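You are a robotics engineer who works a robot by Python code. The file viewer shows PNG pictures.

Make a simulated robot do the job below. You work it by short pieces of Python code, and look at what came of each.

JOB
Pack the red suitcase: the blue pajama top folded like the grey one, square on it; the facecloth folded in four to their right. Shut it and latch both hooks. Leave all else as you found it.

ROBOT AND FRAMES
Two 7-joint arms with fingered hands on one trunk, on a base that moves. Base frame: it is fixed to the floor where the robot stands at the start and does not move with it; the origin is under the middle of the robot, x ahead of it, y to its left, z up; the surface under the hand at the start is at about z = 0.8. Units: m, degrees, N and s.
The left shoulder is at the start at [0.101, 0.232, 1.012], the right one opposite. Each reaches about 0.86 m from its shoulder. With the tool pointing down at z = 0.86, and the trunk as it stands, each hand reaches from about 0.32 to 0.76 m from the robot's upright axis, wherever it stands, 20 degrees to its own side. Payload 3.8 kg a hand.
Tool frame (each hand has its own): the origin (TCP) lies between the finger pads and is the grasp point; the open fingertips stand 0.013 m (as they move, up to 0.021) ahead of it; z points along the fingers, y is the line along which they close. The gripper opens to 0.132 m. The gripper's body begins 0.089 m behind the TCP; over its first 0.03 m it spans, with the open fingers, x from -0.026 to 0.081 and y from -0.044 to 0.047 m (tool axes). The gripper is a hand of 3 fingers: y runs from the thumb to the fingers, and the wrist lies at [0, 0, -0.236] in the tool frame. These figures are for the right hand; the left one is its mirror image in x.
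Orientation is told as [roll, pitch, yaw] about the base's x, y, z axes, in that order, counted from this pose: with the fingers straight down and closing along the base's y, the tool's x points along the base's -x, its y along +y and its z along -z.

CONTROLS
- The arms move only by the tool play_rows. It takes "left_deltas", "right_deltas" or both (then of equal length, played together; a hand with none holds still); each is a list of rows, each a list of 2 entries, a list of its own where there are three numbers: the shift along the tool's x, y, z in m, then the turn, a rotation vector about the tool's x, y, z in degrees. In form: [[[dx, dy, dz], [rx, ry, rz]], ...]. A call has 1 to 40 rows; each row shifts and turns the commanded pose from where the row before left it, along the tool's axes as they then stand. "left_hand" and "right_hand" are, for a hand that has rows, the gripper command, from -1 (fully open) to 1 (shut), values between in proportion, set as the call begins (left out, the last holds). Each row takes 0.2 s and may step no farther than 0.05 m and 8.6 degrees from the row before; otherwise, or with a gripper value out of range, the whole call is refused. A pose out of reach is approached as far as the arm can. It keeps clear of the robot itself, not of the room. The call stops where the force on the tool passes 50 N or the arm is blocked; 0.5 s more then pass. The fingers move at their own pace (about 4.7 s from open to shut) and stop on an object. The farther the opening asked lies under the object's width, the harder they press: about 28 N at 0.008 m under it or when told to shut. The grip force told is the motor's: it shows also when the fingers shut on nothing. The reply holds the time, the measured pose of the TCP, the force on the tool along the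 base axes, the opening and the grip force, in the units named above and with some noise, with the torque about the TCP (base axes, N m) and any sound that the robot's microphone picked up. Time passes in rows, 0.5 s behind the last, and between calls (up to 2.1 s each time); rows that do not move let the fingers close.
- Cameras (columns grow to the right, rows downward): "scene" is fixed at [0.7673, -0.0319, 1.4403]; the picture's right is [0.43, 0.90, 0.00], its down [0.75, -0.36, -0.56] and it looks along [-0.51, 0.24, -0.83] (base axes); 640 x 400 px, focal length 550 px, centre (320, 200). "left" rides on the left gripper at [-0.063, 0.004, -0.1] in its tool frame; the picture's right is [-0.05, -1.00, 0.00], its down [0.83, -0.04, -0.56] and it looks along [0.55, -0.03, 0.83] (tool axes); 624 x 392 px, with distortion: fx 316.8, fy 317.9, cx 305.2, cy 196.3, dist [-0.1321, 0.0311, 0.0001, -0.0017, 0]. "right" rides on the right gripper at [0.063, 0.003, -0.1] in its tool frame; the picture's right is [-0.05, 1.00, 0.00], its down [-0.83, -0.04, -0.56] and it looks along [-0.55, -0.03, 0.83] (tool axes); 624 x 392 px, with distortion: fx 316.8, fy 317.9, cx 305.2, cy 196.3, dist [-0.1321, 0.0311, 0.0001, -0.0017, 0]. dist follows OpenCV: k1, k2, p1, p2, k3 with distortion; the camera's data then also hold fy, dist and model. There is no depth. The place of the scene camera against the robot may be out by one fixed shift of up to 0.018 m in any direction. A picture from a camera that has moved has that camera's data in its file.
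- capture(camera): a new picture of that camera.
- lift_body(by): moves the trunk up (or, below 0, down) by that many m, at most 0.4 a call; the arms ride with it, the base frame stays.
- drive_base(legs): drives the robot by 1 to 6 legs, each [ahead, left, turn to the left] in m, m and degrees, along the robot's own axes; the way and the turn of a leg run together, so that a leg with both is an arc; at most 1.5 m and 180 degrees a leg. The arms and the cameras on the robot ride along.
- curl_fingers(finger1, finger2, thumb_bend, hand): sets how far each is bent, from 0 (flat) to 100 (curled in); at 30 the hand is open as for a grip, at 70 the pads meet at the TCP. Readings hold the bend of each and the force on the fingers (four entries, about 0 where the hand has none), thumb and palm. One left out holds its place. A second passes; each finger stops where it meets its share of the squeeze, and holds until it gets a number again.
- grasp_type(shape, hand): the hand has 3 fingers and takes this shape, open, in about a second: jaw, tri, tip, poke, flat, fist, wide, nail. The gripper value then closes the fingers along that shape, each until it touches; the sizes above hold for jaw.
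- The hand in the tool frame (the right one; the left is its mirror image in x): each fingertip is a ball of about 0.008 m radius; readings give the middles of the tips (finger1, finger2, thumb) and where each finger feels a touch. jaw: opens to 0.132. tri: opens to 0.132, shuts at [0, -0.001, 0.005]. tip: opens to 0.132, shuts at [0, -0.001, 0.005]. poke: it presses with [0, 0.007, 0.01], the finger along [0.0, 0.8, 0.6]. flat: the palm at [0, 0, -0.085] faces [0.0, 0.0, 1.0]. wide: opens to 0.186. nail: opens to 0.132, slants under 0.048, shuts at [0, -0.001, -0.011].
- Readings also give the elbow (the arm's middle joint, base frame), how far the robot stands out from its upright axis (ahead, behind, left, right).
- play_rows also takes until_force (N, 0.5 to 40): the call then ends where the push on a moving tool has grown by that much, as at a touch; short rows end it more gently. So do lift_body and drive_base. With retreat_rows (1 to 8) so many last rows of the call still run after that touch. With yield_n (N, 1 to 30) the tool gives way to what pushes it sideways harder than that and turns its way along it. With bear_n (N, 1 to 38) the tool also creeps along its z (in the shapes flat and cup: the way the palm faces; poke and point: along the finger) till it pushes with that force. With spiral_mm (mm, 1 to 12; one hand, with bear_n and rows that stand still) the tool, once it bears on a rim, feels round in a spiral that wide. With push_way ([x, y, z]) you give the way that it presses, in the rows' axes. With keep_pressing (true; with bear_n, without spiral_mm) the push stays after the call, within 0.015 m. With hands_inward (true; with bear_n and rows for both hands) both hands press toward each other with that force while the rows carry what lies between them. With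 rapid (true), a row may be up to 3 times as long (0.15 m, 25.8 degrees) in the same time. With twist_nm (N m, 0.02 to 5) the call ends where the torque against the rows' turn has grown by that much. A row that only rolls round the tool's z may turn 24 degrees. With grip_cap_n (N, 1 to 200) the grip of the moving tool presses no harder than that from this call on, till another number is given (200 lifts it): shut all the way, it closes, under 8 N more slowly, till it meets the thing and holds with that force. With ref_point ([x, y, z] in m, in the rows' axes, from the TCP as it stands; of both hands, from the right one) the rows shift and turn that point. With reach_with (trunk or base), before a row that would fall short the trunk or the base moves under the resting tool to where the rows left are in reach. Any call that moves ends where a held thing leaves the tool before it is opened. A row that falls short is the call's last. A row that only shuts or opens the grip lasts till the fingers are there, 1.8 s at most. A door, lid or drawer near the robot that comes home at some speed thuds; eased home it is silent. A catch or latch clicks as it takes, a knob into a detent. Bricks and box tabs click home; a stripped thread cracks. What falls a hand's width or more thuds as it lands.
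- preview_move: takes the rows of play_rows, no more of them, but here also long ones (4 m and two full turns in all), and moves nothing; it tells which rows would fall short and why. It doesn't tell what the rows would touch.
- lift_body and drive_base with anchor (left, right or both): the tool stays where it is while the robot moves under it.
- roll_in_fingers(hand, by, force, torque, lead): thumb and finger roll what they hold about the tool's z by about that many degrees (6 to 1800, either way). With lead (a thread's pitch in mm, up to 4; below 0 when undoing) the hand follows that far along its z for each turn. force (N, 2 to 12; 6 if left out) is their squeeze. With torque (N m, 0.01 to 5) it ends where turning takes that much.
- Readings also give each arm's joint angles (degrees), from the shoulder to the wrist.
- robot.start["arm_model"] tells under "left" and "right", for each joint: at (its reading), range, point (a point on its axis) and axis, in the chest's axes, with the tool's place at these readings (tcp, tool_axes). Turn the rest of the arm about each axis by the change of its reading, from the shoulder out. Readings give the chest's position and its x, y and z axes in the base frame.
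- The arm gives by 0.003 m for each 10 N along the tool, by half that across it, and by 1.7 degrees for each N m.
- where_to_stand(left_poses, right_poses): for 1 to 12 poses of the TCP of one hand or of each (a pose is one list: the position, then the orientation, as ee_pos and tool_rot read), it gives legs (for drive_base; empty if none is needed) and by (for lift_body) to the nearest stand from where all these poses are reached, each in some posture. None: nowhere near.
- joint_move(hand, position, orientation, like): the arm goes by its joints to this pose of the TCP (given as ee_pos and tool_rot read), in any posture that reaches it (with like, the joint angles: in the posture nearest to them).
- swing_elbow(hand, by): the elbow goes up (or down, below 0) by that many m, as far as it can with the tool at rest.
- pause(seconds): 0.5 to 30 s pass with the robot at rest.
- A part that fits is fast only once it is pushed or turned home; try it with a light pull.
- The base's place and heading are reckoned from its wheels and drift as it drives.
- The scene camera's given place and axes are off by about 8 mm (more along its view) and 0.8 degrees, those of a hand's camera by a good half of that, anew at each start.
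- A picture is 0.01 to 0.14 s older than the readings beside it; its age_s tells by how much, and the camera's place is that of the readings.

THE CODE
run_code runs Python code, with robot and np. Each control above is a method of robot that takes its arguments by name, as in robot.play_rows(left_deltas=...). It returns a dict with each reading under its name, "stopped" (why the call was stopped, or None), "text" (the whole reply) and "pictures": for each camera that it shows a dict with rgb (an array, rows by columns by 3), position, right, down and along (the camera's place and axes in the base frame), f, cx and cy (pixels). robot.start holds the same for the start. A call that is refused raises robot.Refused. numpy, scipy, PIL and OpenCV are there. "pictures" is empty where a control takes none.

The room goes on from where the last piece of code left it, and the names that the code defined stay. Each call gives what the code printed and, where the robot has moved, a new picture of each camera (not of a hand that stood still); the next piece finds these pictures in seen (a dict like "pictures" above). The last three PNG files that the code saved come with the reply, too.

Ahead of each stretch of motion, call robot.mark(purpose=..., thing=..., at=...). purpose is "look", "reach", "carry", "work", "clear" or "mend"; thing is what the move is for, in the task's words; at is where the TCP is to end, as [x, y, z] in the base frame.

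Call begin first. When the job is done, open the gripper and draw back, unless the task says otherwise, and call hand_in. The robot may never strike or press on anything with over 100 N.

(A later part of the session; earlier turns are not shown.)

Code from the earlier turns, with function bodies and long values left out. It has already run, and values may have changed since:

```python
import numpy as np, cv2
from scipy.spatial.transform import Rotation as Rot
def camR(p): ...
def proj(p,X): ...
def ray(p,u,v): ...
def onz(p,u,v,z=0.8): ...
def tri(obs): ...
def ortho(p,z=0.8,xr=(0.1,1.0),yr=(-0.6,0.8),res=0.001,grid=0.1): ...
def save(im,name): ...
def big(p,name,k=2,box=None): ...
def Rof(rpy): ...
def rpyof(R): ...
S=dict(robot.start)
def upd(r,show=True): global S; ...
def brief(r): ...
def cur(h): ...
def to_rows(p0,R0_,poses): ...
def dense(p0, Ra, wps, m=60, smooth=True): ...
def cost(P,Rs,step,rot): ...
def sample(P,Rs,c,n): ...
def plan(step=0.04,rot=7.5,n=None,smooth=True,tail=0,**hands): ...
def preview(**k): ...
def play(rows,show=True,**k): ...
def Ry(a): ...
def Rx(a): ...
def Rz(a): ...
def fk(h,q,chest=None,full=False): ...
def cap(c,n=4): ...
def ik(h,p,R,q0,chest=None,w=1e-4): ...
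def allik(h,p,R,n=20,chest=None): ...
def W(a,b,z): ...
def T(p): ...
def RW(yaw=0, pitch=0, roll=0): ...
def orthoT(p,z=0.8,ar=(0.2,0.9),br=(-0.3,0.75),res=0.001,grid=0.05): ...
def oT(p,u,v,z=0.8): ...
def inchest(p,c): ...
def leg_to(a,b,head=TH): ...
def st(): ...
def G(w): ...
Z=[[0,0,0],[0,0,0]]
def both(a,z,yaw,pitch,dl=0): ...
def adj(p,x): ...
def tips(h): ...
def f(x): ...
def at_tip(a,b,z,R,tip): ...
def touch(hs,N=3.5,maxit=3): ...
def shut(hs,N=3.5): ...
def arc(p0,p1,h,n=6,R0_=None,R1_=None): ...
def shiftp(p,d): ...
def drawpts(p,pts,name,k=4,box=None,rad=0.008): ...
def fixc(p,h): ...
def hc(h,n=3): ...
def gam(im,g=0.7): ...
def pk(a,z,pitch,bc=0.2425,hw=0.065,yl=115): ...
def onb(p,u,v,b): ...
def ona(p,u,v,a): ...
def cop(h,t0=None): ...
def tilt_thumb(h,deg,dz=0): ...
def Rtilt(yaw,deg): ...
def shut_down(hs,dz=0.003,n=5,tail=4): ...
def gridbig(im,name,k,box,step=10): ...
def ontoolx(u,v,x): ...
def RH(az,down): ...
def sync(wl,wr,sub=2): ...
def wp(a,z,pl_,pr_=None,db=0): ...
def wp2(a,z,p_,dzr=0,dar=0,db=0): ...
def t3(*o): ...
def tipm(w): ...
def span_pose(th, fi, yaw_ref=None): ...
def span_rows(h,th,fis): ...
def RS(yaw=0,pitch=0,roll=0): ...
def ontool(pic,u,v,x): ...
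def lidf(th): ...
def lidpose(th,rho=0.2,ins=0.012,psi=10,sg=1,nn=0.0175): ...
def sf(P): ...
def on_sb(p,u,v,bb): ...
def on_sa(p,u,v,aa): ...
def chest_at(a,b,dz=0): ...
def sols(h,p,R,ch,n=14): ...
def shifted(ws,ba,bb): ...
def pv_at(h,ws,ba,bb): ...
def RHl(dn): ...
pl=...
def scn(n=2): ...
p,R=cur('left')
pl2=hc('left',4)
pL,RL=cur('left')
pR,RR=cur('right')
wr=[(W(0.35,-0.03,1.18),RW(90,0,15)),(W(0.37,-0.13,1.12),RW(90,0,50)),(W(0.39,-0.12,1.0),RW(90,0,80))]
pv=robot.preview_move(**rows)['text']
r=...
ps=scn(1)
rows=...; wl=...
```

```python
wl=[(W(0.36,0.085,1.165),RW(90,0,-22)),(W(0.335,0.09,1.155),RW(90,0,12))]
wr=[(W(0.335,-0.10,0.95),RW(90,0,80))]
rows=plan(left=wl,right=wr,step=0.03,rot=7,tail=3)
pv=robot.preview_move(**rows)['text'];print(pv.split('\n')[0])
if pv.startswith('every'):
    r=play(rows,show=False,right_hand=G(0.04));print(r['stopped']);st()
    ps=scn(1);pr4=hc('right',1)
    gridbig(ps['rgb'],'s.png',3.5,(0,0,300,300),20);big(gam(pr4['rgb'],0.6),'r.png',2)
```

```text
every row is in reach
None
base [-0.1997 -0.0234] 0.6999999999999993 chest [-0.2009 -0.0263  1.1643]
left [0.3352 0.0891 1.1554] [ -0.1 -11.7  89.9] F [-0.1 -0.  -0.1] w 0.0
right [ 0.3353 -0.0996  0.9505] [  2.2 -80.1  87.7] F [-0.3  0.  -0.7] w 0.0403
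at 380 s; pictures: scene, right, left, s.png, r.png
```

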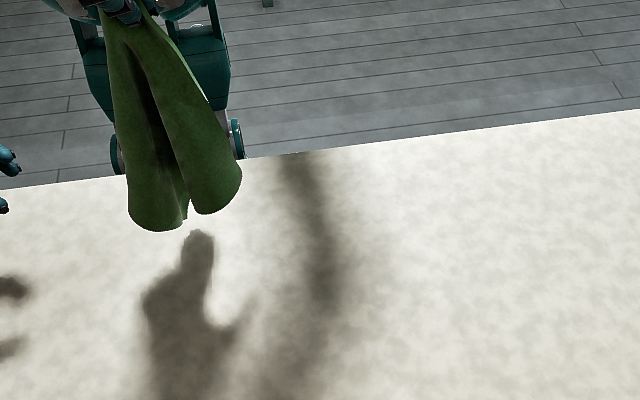

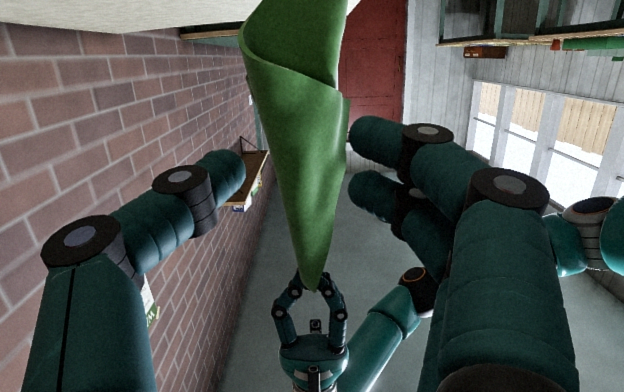

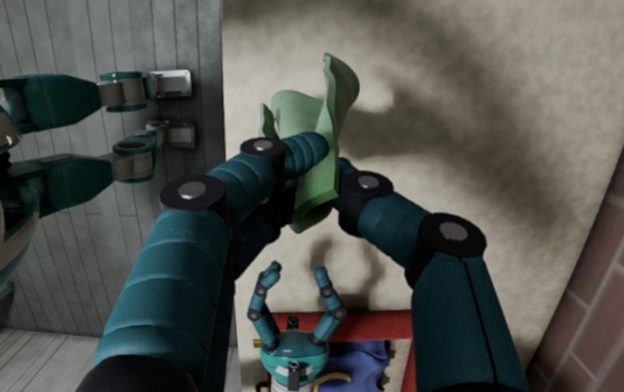

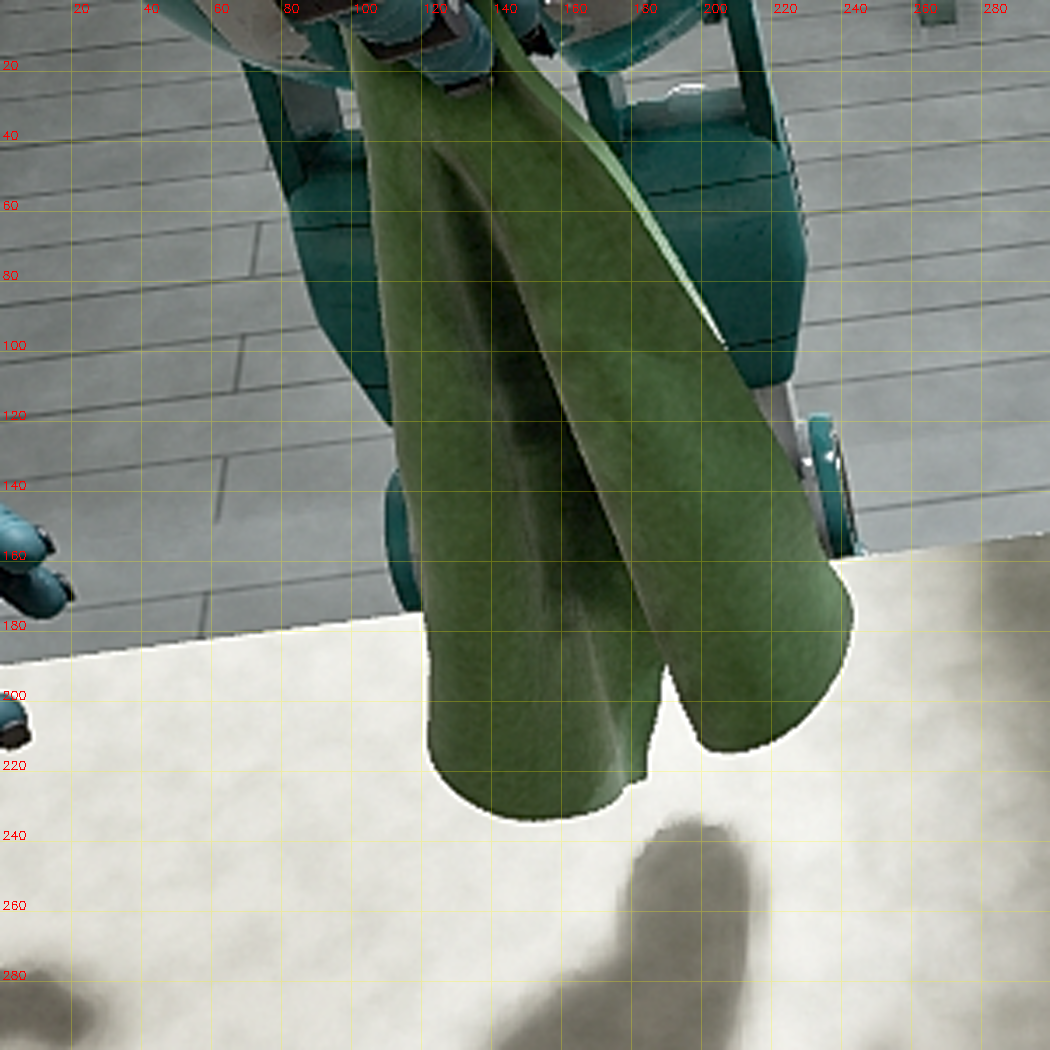

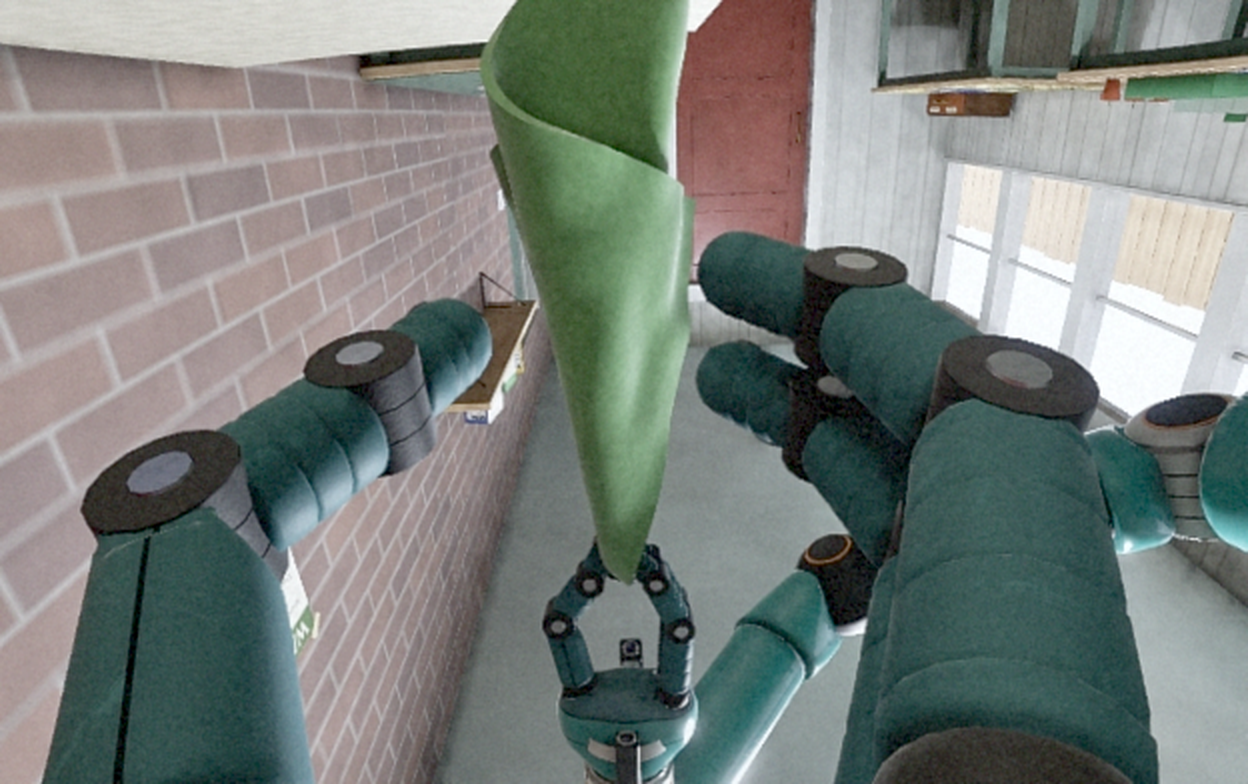

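```python
p,R=cur('left')
wl=[(W(0.325,0.09,1.16),Rz(-60)@R),(W(0.315,0.09,1.165),Rz(-120)@R),(W(0.31,0.09,1.165),Rz(-178)@R)]
rows=plan(left=wl,step=0.03,rot=8.3,tail=4)
pv=robot.preview_move(**rows)['text'];print(pv.split('\n')[0])
if pv.startswith('every'):
    robot.mark(purpose='mend',thing='facecloth',at=[float(x) for x in W(0.31,0.09,1.165)])
    r=play(rows,show=False,right_hand=G(0.03));print(r['stopped']);st()
    ps=scn(1);pr4=hc('right',1);pl=hc('left',1)
    gridbig(ps['rgb'],'s.png',3.5,(0,0,300,300),20);gridbig(pr4['rgb'],'r.png',3.5,(180,0,440,260),20)
```

```text
every row is in reach
None
base [-0.1997 -0.0234] 0.6999999999999993 chest [-0.2006 -0.0262  1.1639]
left [0.3093 0.0903 1.1642] [ -0.2 -11.5 -88.1] F [ 0.1 -0.3 -0.1] w 0.0
right [ 0.3353 -0.0995  0.9508] [  2.  -80.1  88. ] F [ 0.1 -0.2 -0.8] w 0.0403
at 388 s; pictures: scene, left, s.png, r.png
```

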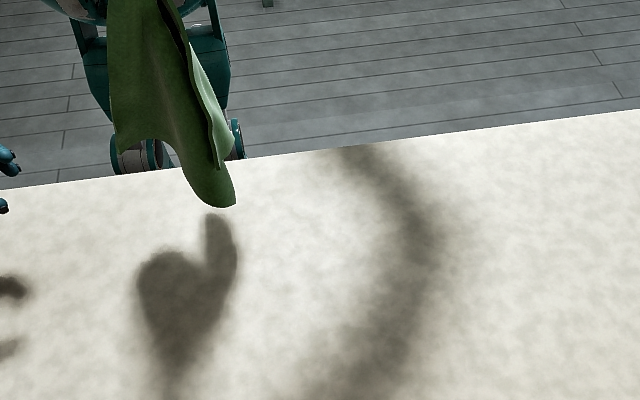

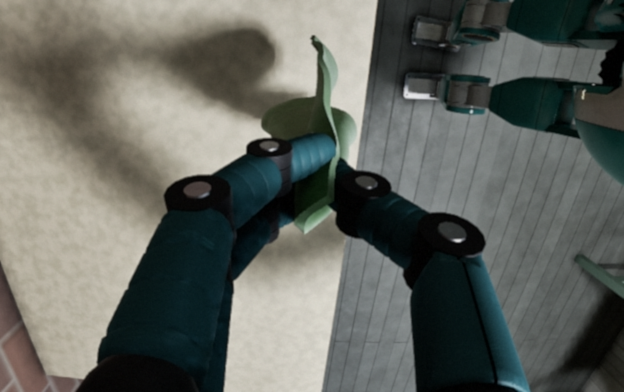

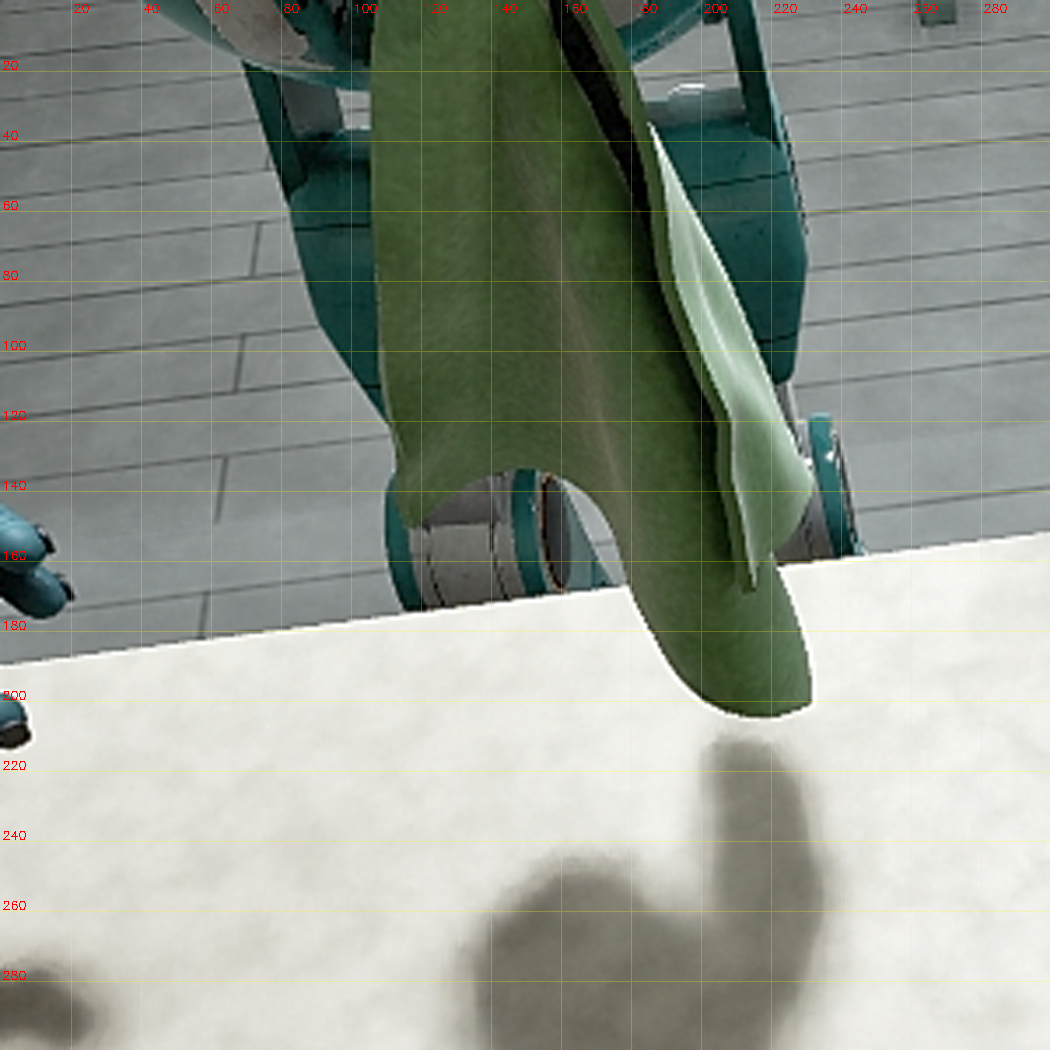

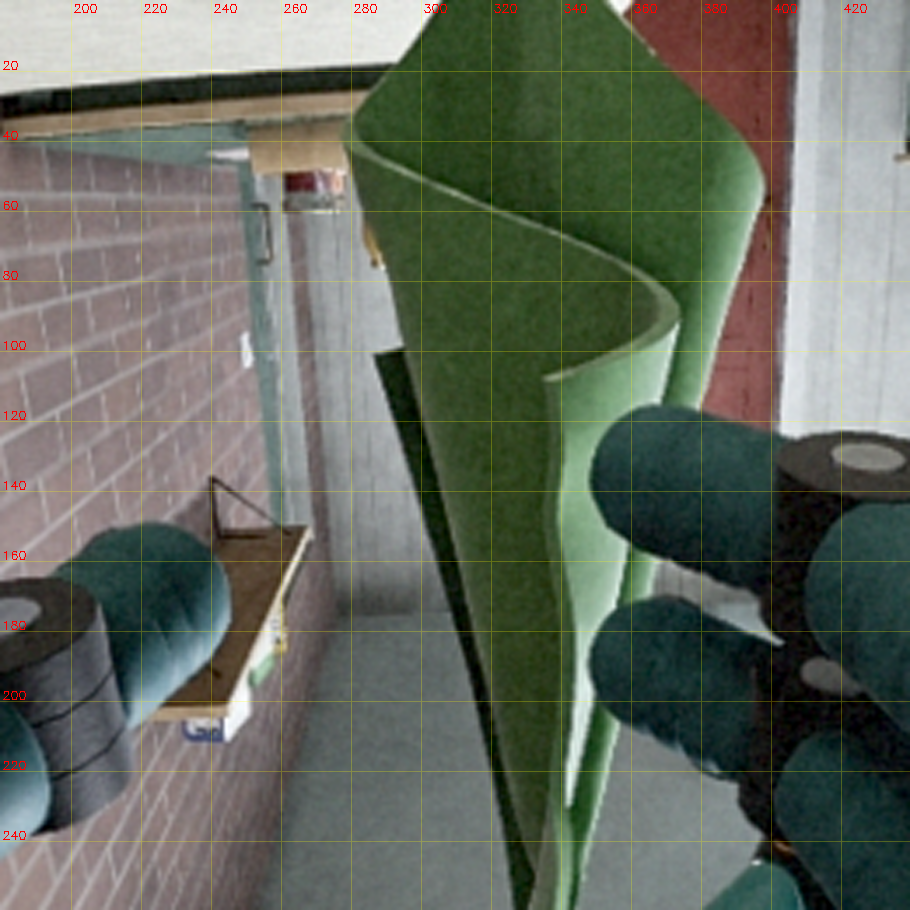

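```python
ps=scn(1);pr4=hc('right',1);pl=hc('left',1)
gridbig(ps['rgb'],'s.png',8,(90,90,200,180),10);gridbig(pr4['rgb'],'r.png',7,(300,60,400,200),10);gridbig(pl['rgb'],'l.png',7,(260,20,370,140),10)
print(t3((ps,118,150),(pr4,336,107.5),(pl,313,37)),t3((pr4,336,107.5),(pl,313,37)))
```

```text
(array([0.3078, 0.0204, 0.9464]), array([0.0024, 0.0029, 0.0018])) (array([0.3088, 0.0188, 0.9449]), array([0.0018, 0.0018]))
at 389 s; pictures: s.png, r.png, l.png
```

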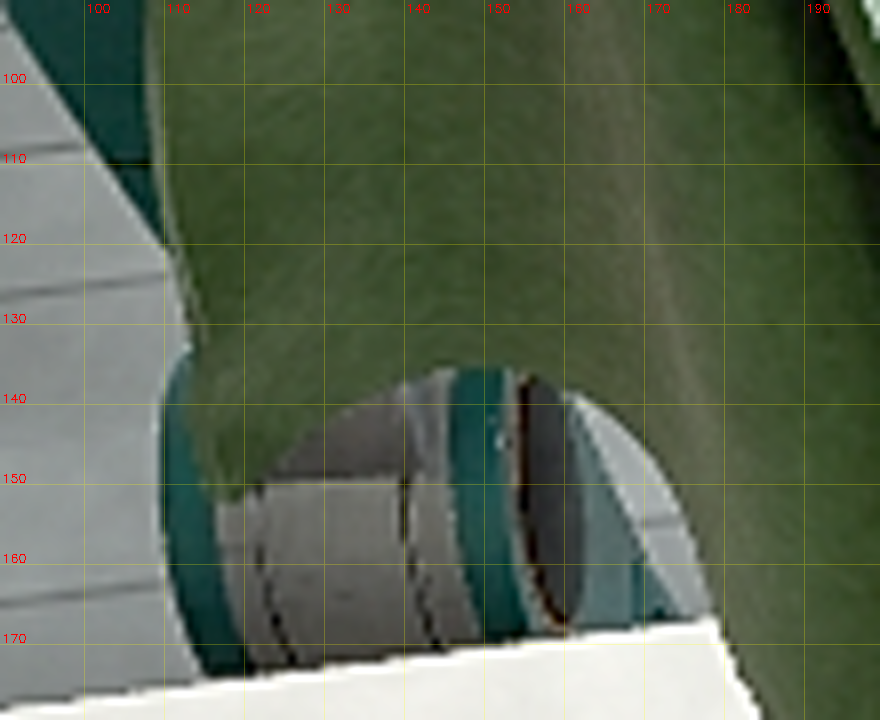

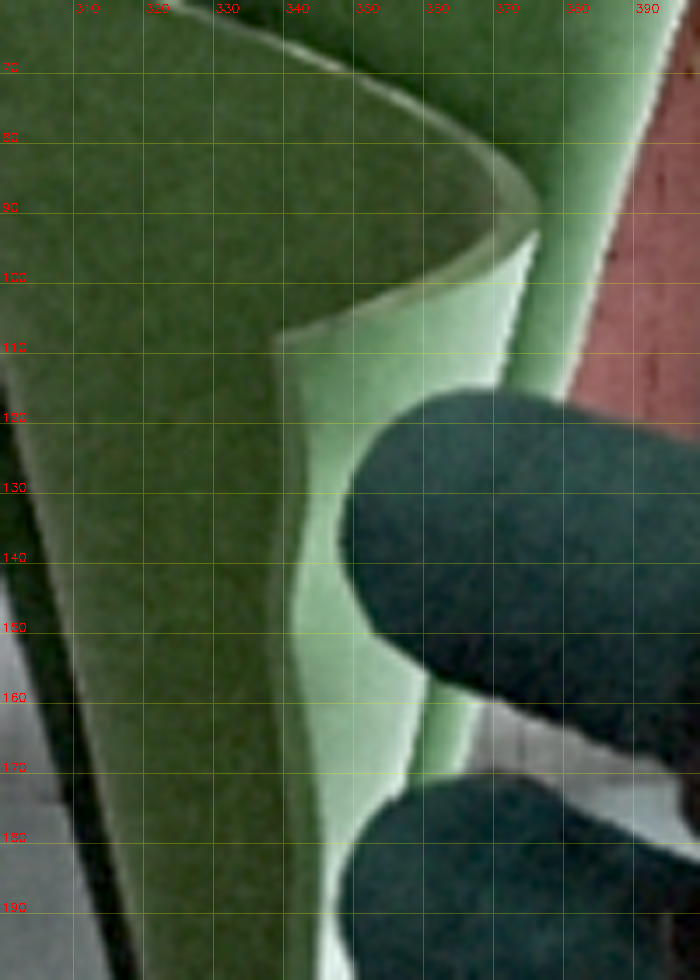

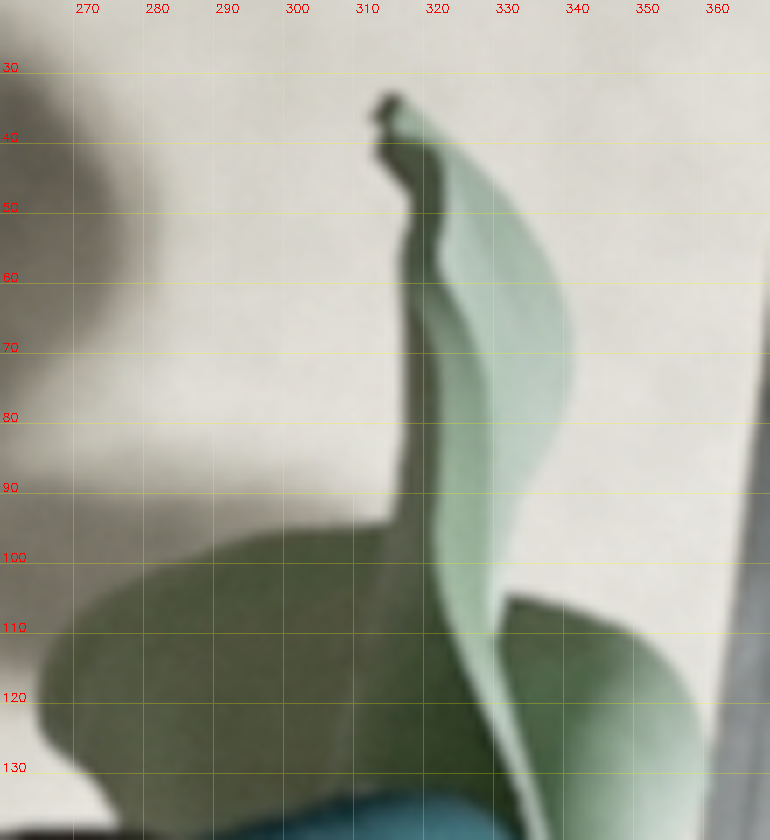

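```python
Rg=Rz(8)@RW(90,0,92)
rows=plan(right=[(W(0.308,-0.03,0.954),Rg),(W(0.298,0.033,0.957),Rg)],step=0.02,tail=1)
pv=robot.preview_move(**rows)['text'];print(pv.split('\n')[0])
if pv.startswith('every'):
    robot.mark(purpose='mend',thing='facecloth',at=[float(x) for x in W(0.298,0.033,0.957)])
    r=play(rows,show=False,right_hand=G(0.034));print(r['stopped']);st();print([np.round(T(t),4) for t in tips('right')])
    ps=scn(1);pr4=hc('right',2)
    gridbig(ps['rgb'],'s.png',6,(50,70,230,200),20);gridbig(pr4['rgb'],'r.png',4,(190,50,420,290),20)
```

```text
every row is in reach
None
base [-0.1997 -0.0234] 0.6999999999999993 chest [-0.2008 -0.026   1.1641]
left [0.3095 0.0906 1.1645] [ -0.2 -11.5 -88.1] F [-0.  -0.3 -0.2] w 0.0
right [0.2972 0.0338 0.9567] [-173.   -88.1  -89. ] F [-0.2 -0.3 -0.8] w 0.0342
[array([0.2732, 0.0365, 0.9446]), array([0.2716, 0.0351, 0.9685]), array([0.3219, 0.0416, 0.957 ])]
at 392 s; pictures: scene, right, s.png, r.png
```

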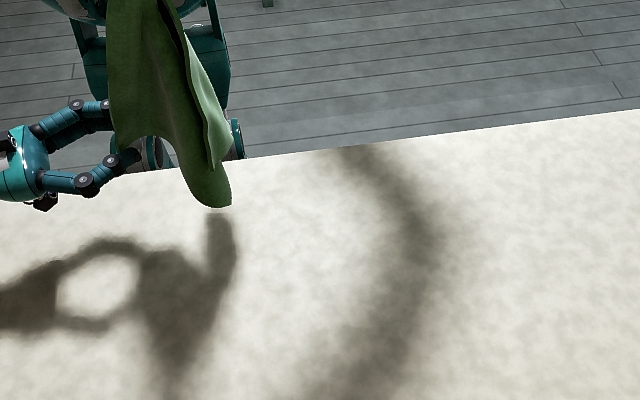

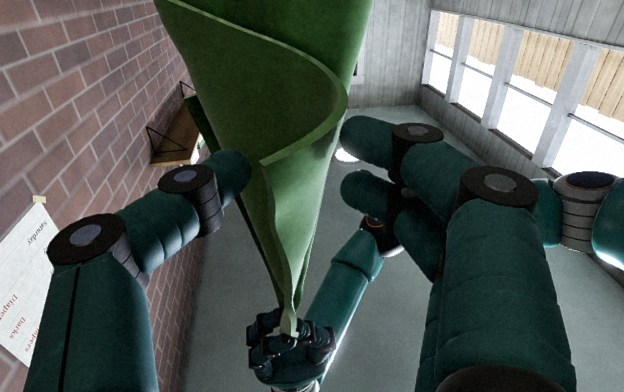

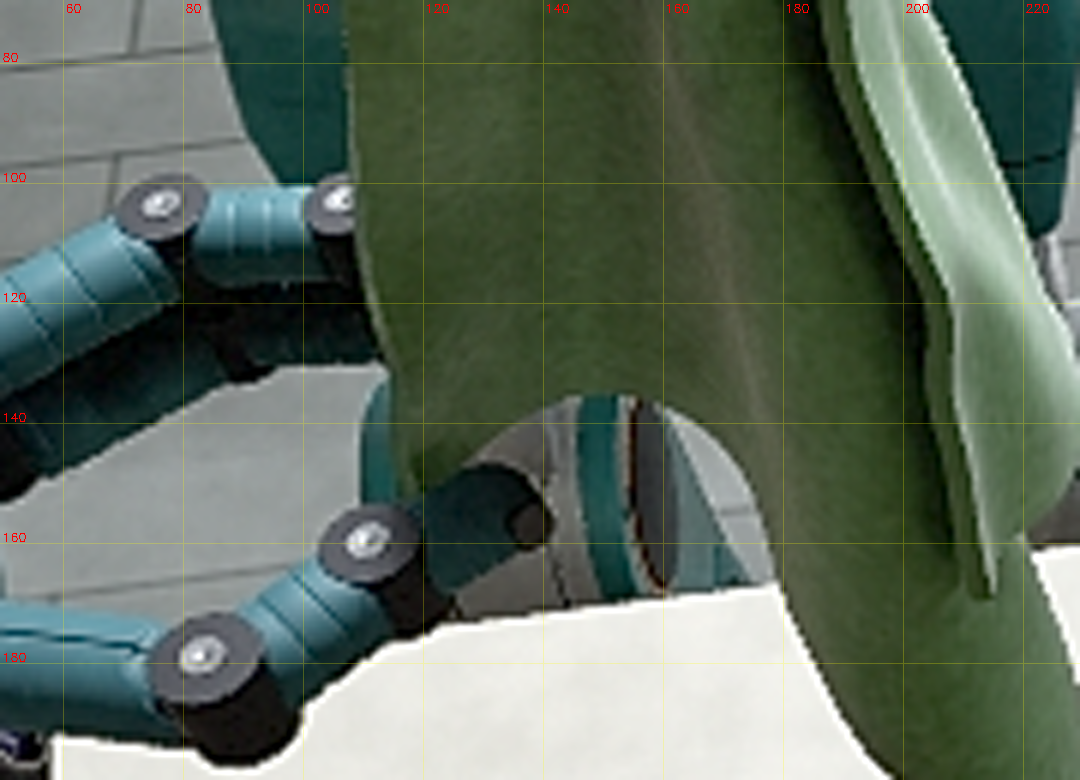

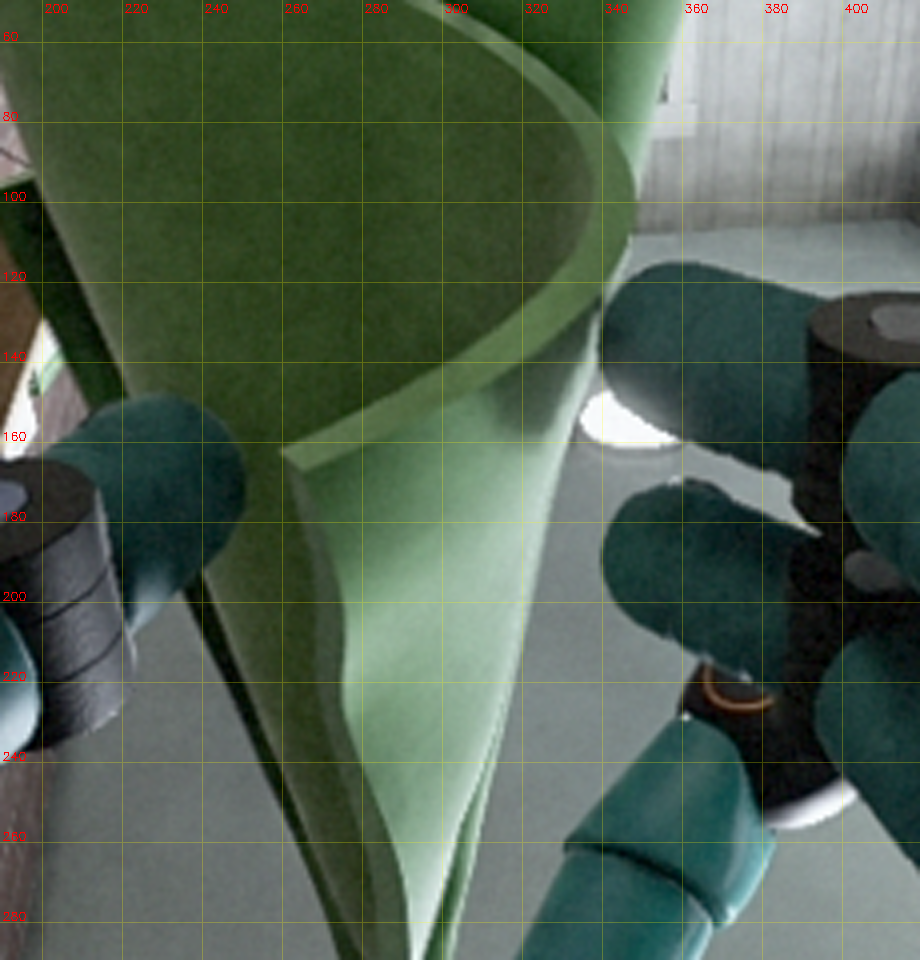

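```python
r=play({'right_deltas':[Z]*4},show=False,right_hand=1,grip_cap_n=14);print(r['stopped'],S['right_fingertips'],S['right_gripper_force'])
wl=[];wr=[]
for f_ in np.linspace(0,1,9)[1:]:
    ph=np.radians(15+75*f_);D_=0.208-0.004*f_
    pl_=np.array([0.31+0.02*f_,0.09+0.045*f_,1.165-0.075*f_**2.5])
    pr_=pl_+np.array([-0.012*(1-f_),-D_*np.sin(ph),-D_*np.cos(ph)])
    wl.append((W(*pl_),RW(-90,0,-12-62*f_)));wr.append((W(*pr_),Rz(8*(1-f_))@RW(90,0,92-82*f_)))
rows=sync(wl,wr,2)
for k in rows: rows[k]+=[Z]*3
pv=robot.preview_move(**rows)['text'];print(pv.split('\n')[0])
if pv.startswith('every'):
    robot.mark(purpose='mend',thing='facecloth',at=[float(x) for x in W(0.33,0.03,1.09)])
    r=play(rows,show=False);print(r['stopped']);st()
    ps=scn(1);gridbig(ps['rgb'],'s.png',3.5,(0,0,300,300),20)
```

```text
None [[0.0119, 0.0038, 0.0063], [-0.012, 0.0047, 0.0054], [0.0, -0.0085, 0.0055]] 14.6
every row is in reach
None
base [-0.1997 -0.0234] 0.6999999999999993 chest [-0.2008 -0.026   1.1642]
left [0.3303 0.1346 1.09  ] [  0.  -74.3 -90.1] F [ 0.3 -0.8  0.5] w 0.0
right [ 0.3302 -0.0694  1.0896] [  0.1 -10.2  89.9] F [ 0.   0.2 -0.5] w 0.0
at 399 s; pictures: scene, right, left, s.png
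```

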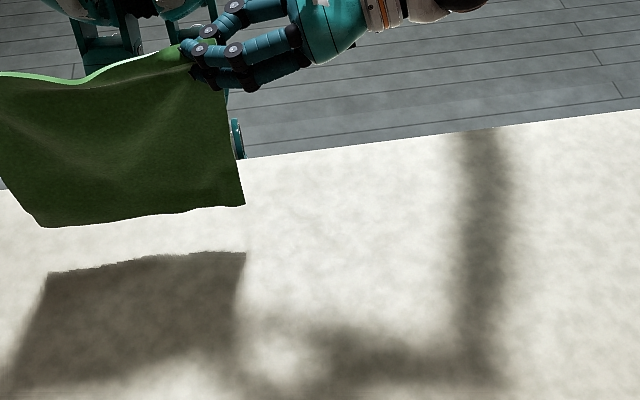

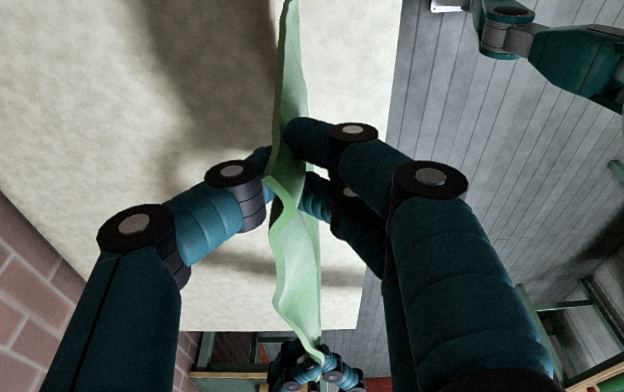

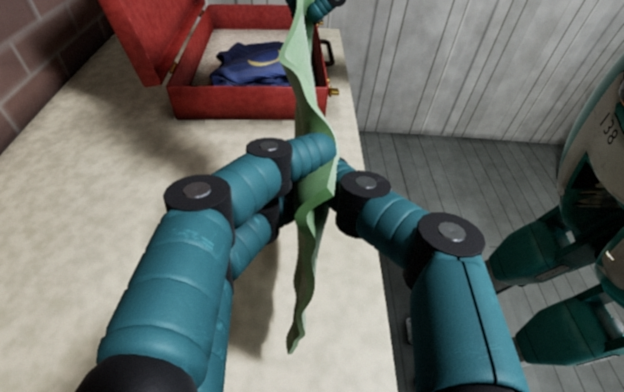

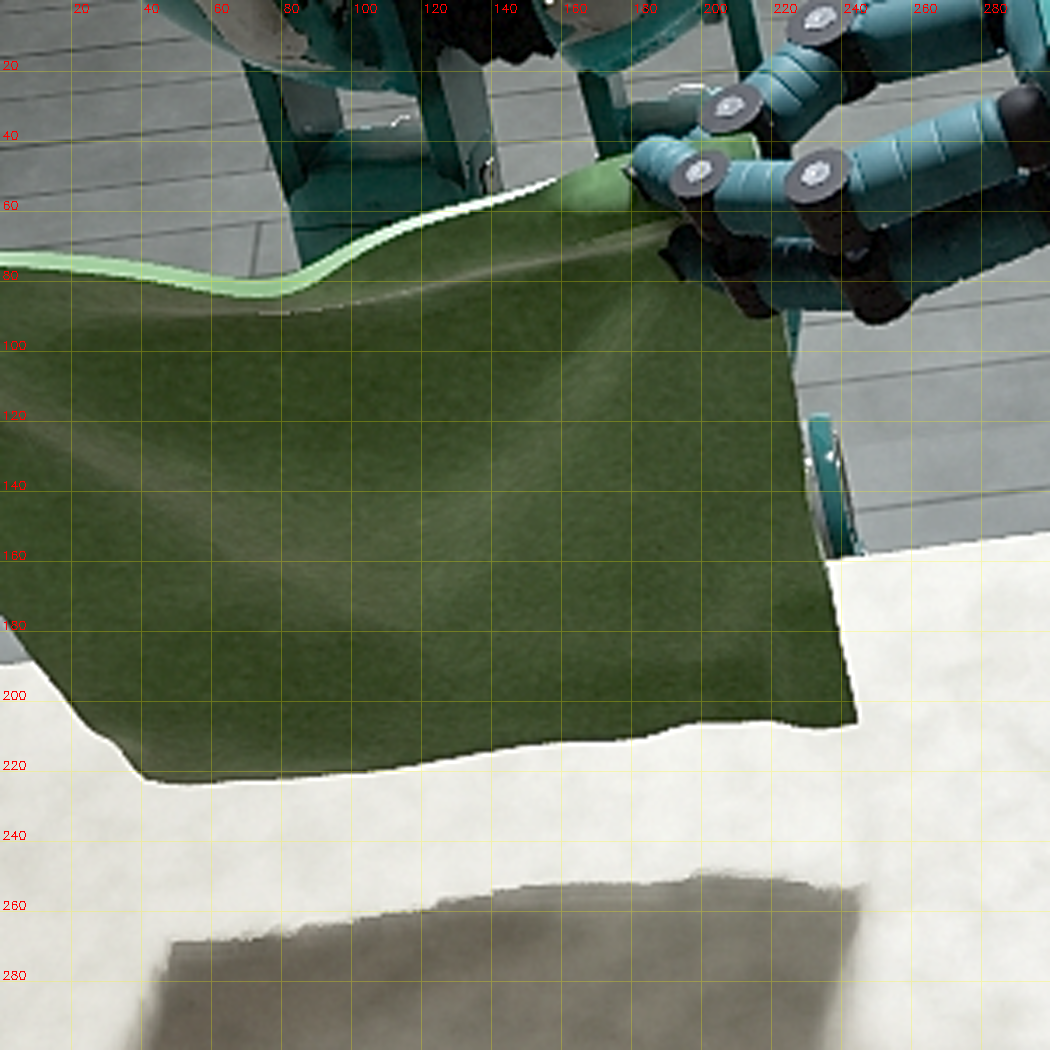

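```python
def RLf(pitch,tau=0):
    ed=W(np.sin(np.radians(pitch)),0,-np.cos(np.radians(pitch)))
    return Rot.from_rotvec(ed*np.radians(-tau)).as_matrix()@RW(-90,pitch,-74)
print(np.round(T(RLf(60,0)[:,2]),3),np.round(T(RLf(60,18)[:,2]),3))
bl,br_=0.137,-0.072
def wp3(a,z,p_,pr_=None,tau=0,db=0,dar=0,dzr=0):
    return (W(a,bl+db,z),RLf(p_,tau)),(W(a+dar,br_+db,z+dzr),RW(90,p_ if pr_ is None else pr_,10))
path1=[(0.295,1.065,5),(0.277,1.045,5),(0.285,1.024,3),(0.317,1.000,0,4),(0.357,0.968,0,6),(0.397,0.934,2,9),(0.427,0.904,6,12)]
path2=[(0.408,0.898,18,18,3),(0.378,0.889,32,25,8),(0.346,0.872,45,33,13),(0.319,0.852,55,40,17),(0.298,0.837,62,45,20)]
ww=[wp3(*x) for x in path1+path2]
print(robot.preview_move(**sync([w[0] for w in ww],[w[1] for w in ww],2))['text'])
```

```text
[ 0.239 -0.961 -0.138] [ 0.387 -0.914  0.119]
left hand would fall short: row 12, 13, 14, 15, 16, 17, 18, 19, 20, 21, 22, 23, 24 (row 12: joint 7 at its end (1 is at the shoulder); short by 0.022 m and 1.0 degrees; another posture of the arm reaches the last pose; with reach_with the robot looks for a place from which the rows are in reach)
left fingertips at the last pose, as now bent (base frame): [[0.314, 0.048, 0.843], [0.338, 0.047, 0.836], [0.32, 0.046, 0.831]]
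right fingertips at the last pose, as now bent (base frame): [[0.267, -0.161, 0.829], [0.271, -0.138, 0.832], [0.277, -0.152, 0.84]]
at 400 s; pictures: scene
```

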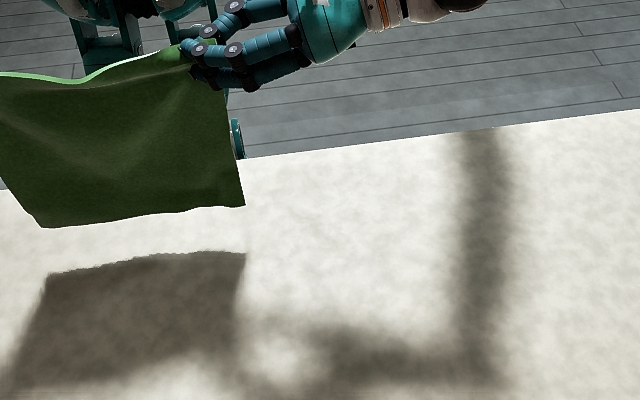

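```python
print(S['left_joint angles'],S['right_joint angles'],np.round(T(np.array(S['left_elbow'])),3))
def RLf(pitch,tau=0,ro=-74):
    ed=W(np.sin(np.radians(pitch)),0,-np.cos(np.radians(pitch)))
    return Rot.from_rotvec(ed*np.radians(tau)).as_matrix()@RW(-90,pitch,ro)
q0=S['left_joint angles']
for ro in(-74,-55,-40):
    for pt in(0,20,40,60):
        for tau in(0,20):
            R_=RLf(pt,tau,ro);q,e1,e2=ik('left',W(0.298,0.13,0.84),R_,q0,w=2e-5)
            print(ro,pt,tau,np.round(T(R_[:,2]),2),np.round(q),round(e1,3),round(e2,1),np.round(T(fk('left',q,full=True)[2][3]),2))
```

```text
[66.1, 65.4, -39.8, 79.5, -32.2, 70.1, -164.6] [101.1, 39.0, -51.6, 75.0, 93.6, -103.5, -120.0] [0.048 0.454 1.116]
-74 0 0 [ 0.   -0.96 -0.28] [  38.   22.   10.   70.  -90.   96. -172.] 0.002 3.2 [-0.    0.32  0.9 ]
-74 0 20 [-0.33 -0.9  -0.28] [  47.   25.    3.   59.  -90.  105. -172.] 0.009 14.8 [0.04 0.32 0.94]
-74 20 0 [ 0.09 -0.96 -0.26] [  31.   29.    1.   86.  -90.   80. -172.] 0.007 15.3 [-0.04  0.35  0.9 ]
-74 20 20 [-0.21 -0.9  -0.37] [  41.   32.   -6.   79.  -90.   91. -172.] 0.011 23.1 [0.01 0.36 0.93]
-74 40 0 [ 0.18 -0.96 -0.21] [  28.   50.  -22.  103.  -90.   45. -172.] 0.009 25.9 [-0.07  0.44  0.96]
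-74 40 20 [-0.07 -0.9  -0.42] [  40.   53.  -29.   99.  -90.   59. -172.] 0.011 29.9 [-0.01  0.44  0.99]
-74 60 0 [ 0.24 -0.96 -0.14] [  74.   62. -108.   78. -143.  -56. -119.] 0.0 0.0 [0.07 0.43 1.1 ]
-74 60 20 [ 0.07 -0.9  -0.42] [  94.   59. -129.   79. -147.  -52. -114.] 0.0 0.0 [0.1  0.4  1.17]
-55 0 0 [ 0.   -0.82 -0.57] [  54.   58.  -50.   80.  -55.   60. -172.] 0.0 0.0 [0.03 0.44 1.04]
-55 0 20 [-0.28 -0.77 -0.57] [  50.   33.  -13.   67.  -90.   99. -172.] 0.004 7.4 [0.05 0.35 0.97]
-55 20 0 [ 0.2  -0.82 -0.54] [  33.   41.  -13.   93.  -90.   69. -172.] 0.001 2.3 [-0.04  0.4   0.93]
-55 20 20 [-0.07 -0.77 -0.63] [  44.   45.  -23.   88.  -90.   79. -172.] 0.005 11.8 [0.02 0.41 0.98]
-55 40 0 [ 0.37 -0.82 -0.44] [  35.   62.  -38.  106.  -90.   29. -172.] 0.003 8.9 [-0.05  0.48  1.01]
-55 40 20 [ 0.15 -0.77 -0.62] [  53.   67.  -55.  106.  -90.   37. -172.] 0.005 13.8 [0.01 0.47 1.07]
-55 60 0 [ 0.5  -0.82 -0.29] [  66.   71.  -93.  100. -126.  -25. -140.] 0.0 0.0 [0.02 0.47 1.11]
-55 60 20 [ 0.36 -0.77 -0.53] [  95.   68. -123.  101. -127.  -22. -138.] 0.0 0.0 [0.07 0.44 1.2 ]
-40 0 0 [ 0.   -0.64 -0.77] [  64.   61.  -60.   88.  -67.   57. -156.] 0.0 0.0 [0.05 0.44 1.09]
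-40 0 20 [-0.22 -0.6  -0.77] [  55.   39.  -26.   72.  -90.   95. -172.] 0.0 0.4 [0.07 0.37 1.  ]
-40 20 0 [ 0.26 -0.64 -0.72] [  54.   66.  -55.  102.  -84.   40. -155.] 0.0 0.0 [0.01 0.47 1.07]
-40 20 20 [ 0.06 -0.6  -0.8 ] [  50.   53.  -36.   93.  -90.   70. -172.] 0.001 1.5 [0.03 0.43 1.02]
-40 40 0 [ 0.49 -0.64 -0.59] [  40.   66.  -46.  111. -109.   27. -152.] 0.0 0.0 [-0.03  0.48  1.04]
-40 40 20 [ 0.32 -0.6  -0.73] [  63.   71.  -69.  107.  -90.   30. -172.] 0.0 0.1 [0.02 0.47 1.11]
-40 60 0 [ 0.66 -0.64 -0.38] [  20.   52.  -27.  112. -121.   23. -172.] 0.0 0.0 [-0.1   0.45  0.95]
-40 60 20 [ 0.55 -0.6  -0.57] [  34.   62.  -39.  114. -122.   31. -172.] 0.0 0.0 [-0.05  0.48  1.01]
at 400 s; pictures: none, as the robot has not moved
```

```python
def paths(ro,pmax,sgn,a0,tau=20):
    L=[];Rr=[]
    base=[(0.0,1.045,0.05),(0.008,1.024,0.03),(0.04,1.0,0),(0.08,0.968,0),(0.12,0.934,0.03),(0.15,0.904,0.1),(0.131,0.898,0.3),(0.101,0.889,0.52),(0.069,0.872,0.72),(0.042,0.852,0.88),(0.021,0.837,1)]
    for i,(da,z,f_) in enumerate(base):
        r_=-74+(ro+74)*min(1,(i+1)/4)
        L.append((W(a0+sgn*da,bl,z),RLf(sgn*pmax*f_,sgn*tau*f_,r_)));Rr.append((W(a0+sgn*da,br_,z),RW(90,sgn*40*f_+(8 if sgn>0 else 0)*(1-f_),10)))
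    return L,Rr
import re
def short(t): 
    return 'ok' if t.startswith('every') else re.sub(r'\s+',' ',t)[:150]
for ba in(-0.1997,-0.10):
    for ro,pm,tau in[(-74,60,20),(-55,50,8),(-45,45,0),(-45,30,0)]:
        L,Rr=paths(ro,pm,1,0.277,tau)
        print(ba,ro,pm,'toward',short(pv_at('left',L,ba,-0.0234)[1]))
for ba in(-0.1997,-0.10,-0.06):
    L,Rr=paths(-74,60,-1,0.385)
    print(ba,'away',short(pv_at('left',L,ba,-0.0234)[1]),'|',short(pv_at('right',Rr,ba,-0.0234)[1]))
```

```text
-0.1997 -74 60 toward left hand would fall short: row 3, 4, 5, 6, 7 (row 3: joint 7 at its end (1 is at the shoulder); short by 0.035 m and 1.0 degrees; another posture of 
-0.1997 -55 50 toward left hand would fall short: row 4, 5, 6 (row 4: joint 7 at its end (1 is at the shoulder); short by 0.025 m and 14.0 degrees; another posture of the a
-0.1997 -45 45 toward left hand would fall short: row 6 (row 6: joint 7 at its end (1 is at the shoulder); short by 0.026 m and 6.0 degrees; another posture of the arm reac
-0.1997 -45 30 toward ok
-0.1 -74 60 toward left hand would fall short: row 5, 6, 7, 8 (row 5: joint 7 at its end (1 is at the shoulder); short by 0.016 m and 8.0 degrees; another posture of the
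-0.1 -55 50 toward left hand would fall short: row 6, 7 (row 6: joint 7 at its end (1 is at the shoulder); short by 0.034 m and 10.0 degrees; another posture of the arm 
-0.1 -45 45 toward ok
-0.1 -45 30 toward ok
-0.1997 away ok | right hand would fall short: row 6 (row 6: the arm is stretched; short by 0.052 m and 10.0 degrees; no clear posture reaches the last pose from here; 
-0.1 away ok | ok
-0.06 away ok | ok
at 400 s; pictures: scene
```

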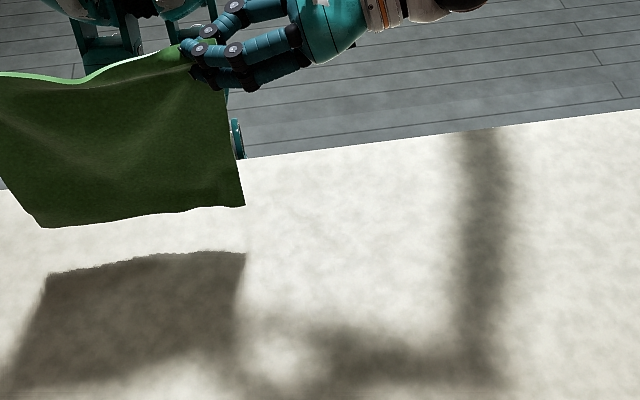

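```python
ps=scn(1)
print('table edge',[np.round(oT(ps,u,v,0.801),4) for u,v in[(100,177),(300,152),(500,126)]])
for a0 in(0.365,0.375):
  for ro in(10,30):
    for pm in(20,28,35):
        Rr=[(W(a0,br_,1.03),RW(90,0,10)),(W(a0-0.15,br_,0.904),RW(90,10,ro)),(W(a0-0.07,br_,0.872),RW(90,-pm*0.6,ro)),(W(a0-0.021,br_,0.83),RW(90,-pm,ro))]
        print(a0,ro,pm,short(pv_at('right',Rr,-0.1997,-0.0234)[1]))
```

```text
table edge [array([ 0.2206, -0.053 ,  0.801 ]), array([0.2249, 0.2288, 0.801 ]), array([0.2275, 0.5259, 0.801 ])]
0.365 10 20 ok
0.365 10 28 right hand would fall short: row 6 (row 6: the arm is stretched; short by 0.014 m and 2.0 degrees; the last pose is in reach with the trunk moved by -
0.365 10 35 right hand would fall short: row 6 (row 6: the arm is stretched; short by 0.029 m and 7.0 degrees; the last pose is in reach with the trunk moved by -
0.365 30 20 ok
0.365 30 28 ok
0.365 30 35 right hand would fall short: row 6 (row 6: the arm is stretched; short by 0.016 m and 4.0 degrees; the last pose is in reach with the trunk moved by -
0.375 10 20 ok
0.375 10 28 right hand would fall short: row 6 (row 6: the arm is stretched; short by 0.02 m and 4.0 degrees; the last pose is in reach with the trunk moved by -0
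0.375 10 35 right hand would fall short: row 6 (row 6: the arm is stretched; short by 0.034 m and 8.0 degrees; the last pose is in reach with the trunk moved by -
0.375 30 20 ok
0.375 30 28 right hand would fall short: row 6 (row 6: the arm is stretched; short by 0.008 m and 1.0 degrees; the last pose is in reach with the trunk moved by -
0.375 30 35 right hand would fall short: row 6 (row 6: the arm is stretched; short by 0.021 m and 5.0 degrees; the last pose is in reach with the trunk moved by -
at 400 s; pictures: scene
```

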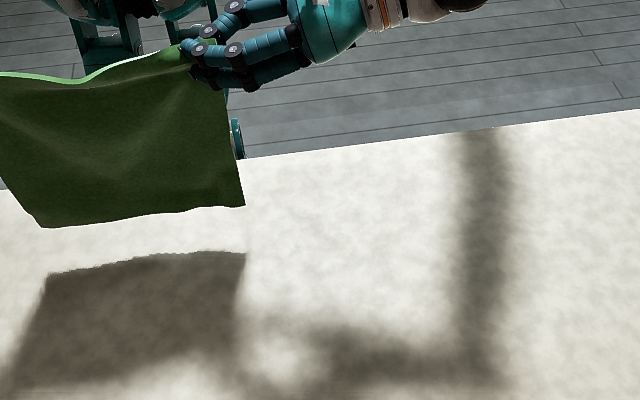

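```python
def wp4(a,z,pl_,pr_,ror,tau=0,db=0,dar=0,dzr=0):
    return (W(a,bl+db,z),RLf(pl_,tau)),(W(a+dar,br_+db,z+dzr),RW(90,pr_,ror))
a0=0.368
path1=[(a0-0.012,1.068,0,0,12),(a0+0.004,1.045,0,0,14),(a0-0.002,1.024,0,0,16),(a0-0.036,1.000,0,2,18),(a0-0.076,0.968,0,4,20),(a0-0.112,0.936,-2,4,22),(a0-0.138,0.910,-6,0,24)]
ww=[wp4(*x) for x in path1]
rows=sync([w[0] for w in ww],[w[1] for w in ww],2)
for k in rows: rows[k]+=[Z]
pv=robot.preview_move(**rows)['text'];print(pv.split('\n')[0])
if pv.startswith('every'):
    robot.mark(purpose='work',thing='facecloth',at=[float(x) for x in W(a0-0.138,0.03,0.91)])
    r=play(rows,show=False);print(r['stopped']);st()
    ps=scn(2);save(orthoT(ps,0.803,(0.15,0.50),(-0.2,0.25),0.0005),'o.png')
    pl=hc('left',2);pr4=hc('right',2)
```

```text
every row is in reach
None
base [-0.1997 -0.0234] 0.6999999999999993 chest [-0.2002 -0.0261  1.1637]
left [0.2293 0.1377 0.9102] [-20.9 -72.9 -69.8] F [ 0.6 -1.3  0.7] w 0.0
right [ 0.2293 -0.0717  0.9102] [  0.2 -23.9  89.9] F [-0.2  0.3 -0.1] w 0.0
at 404 s; pictures: scene, right, left, o.png
```

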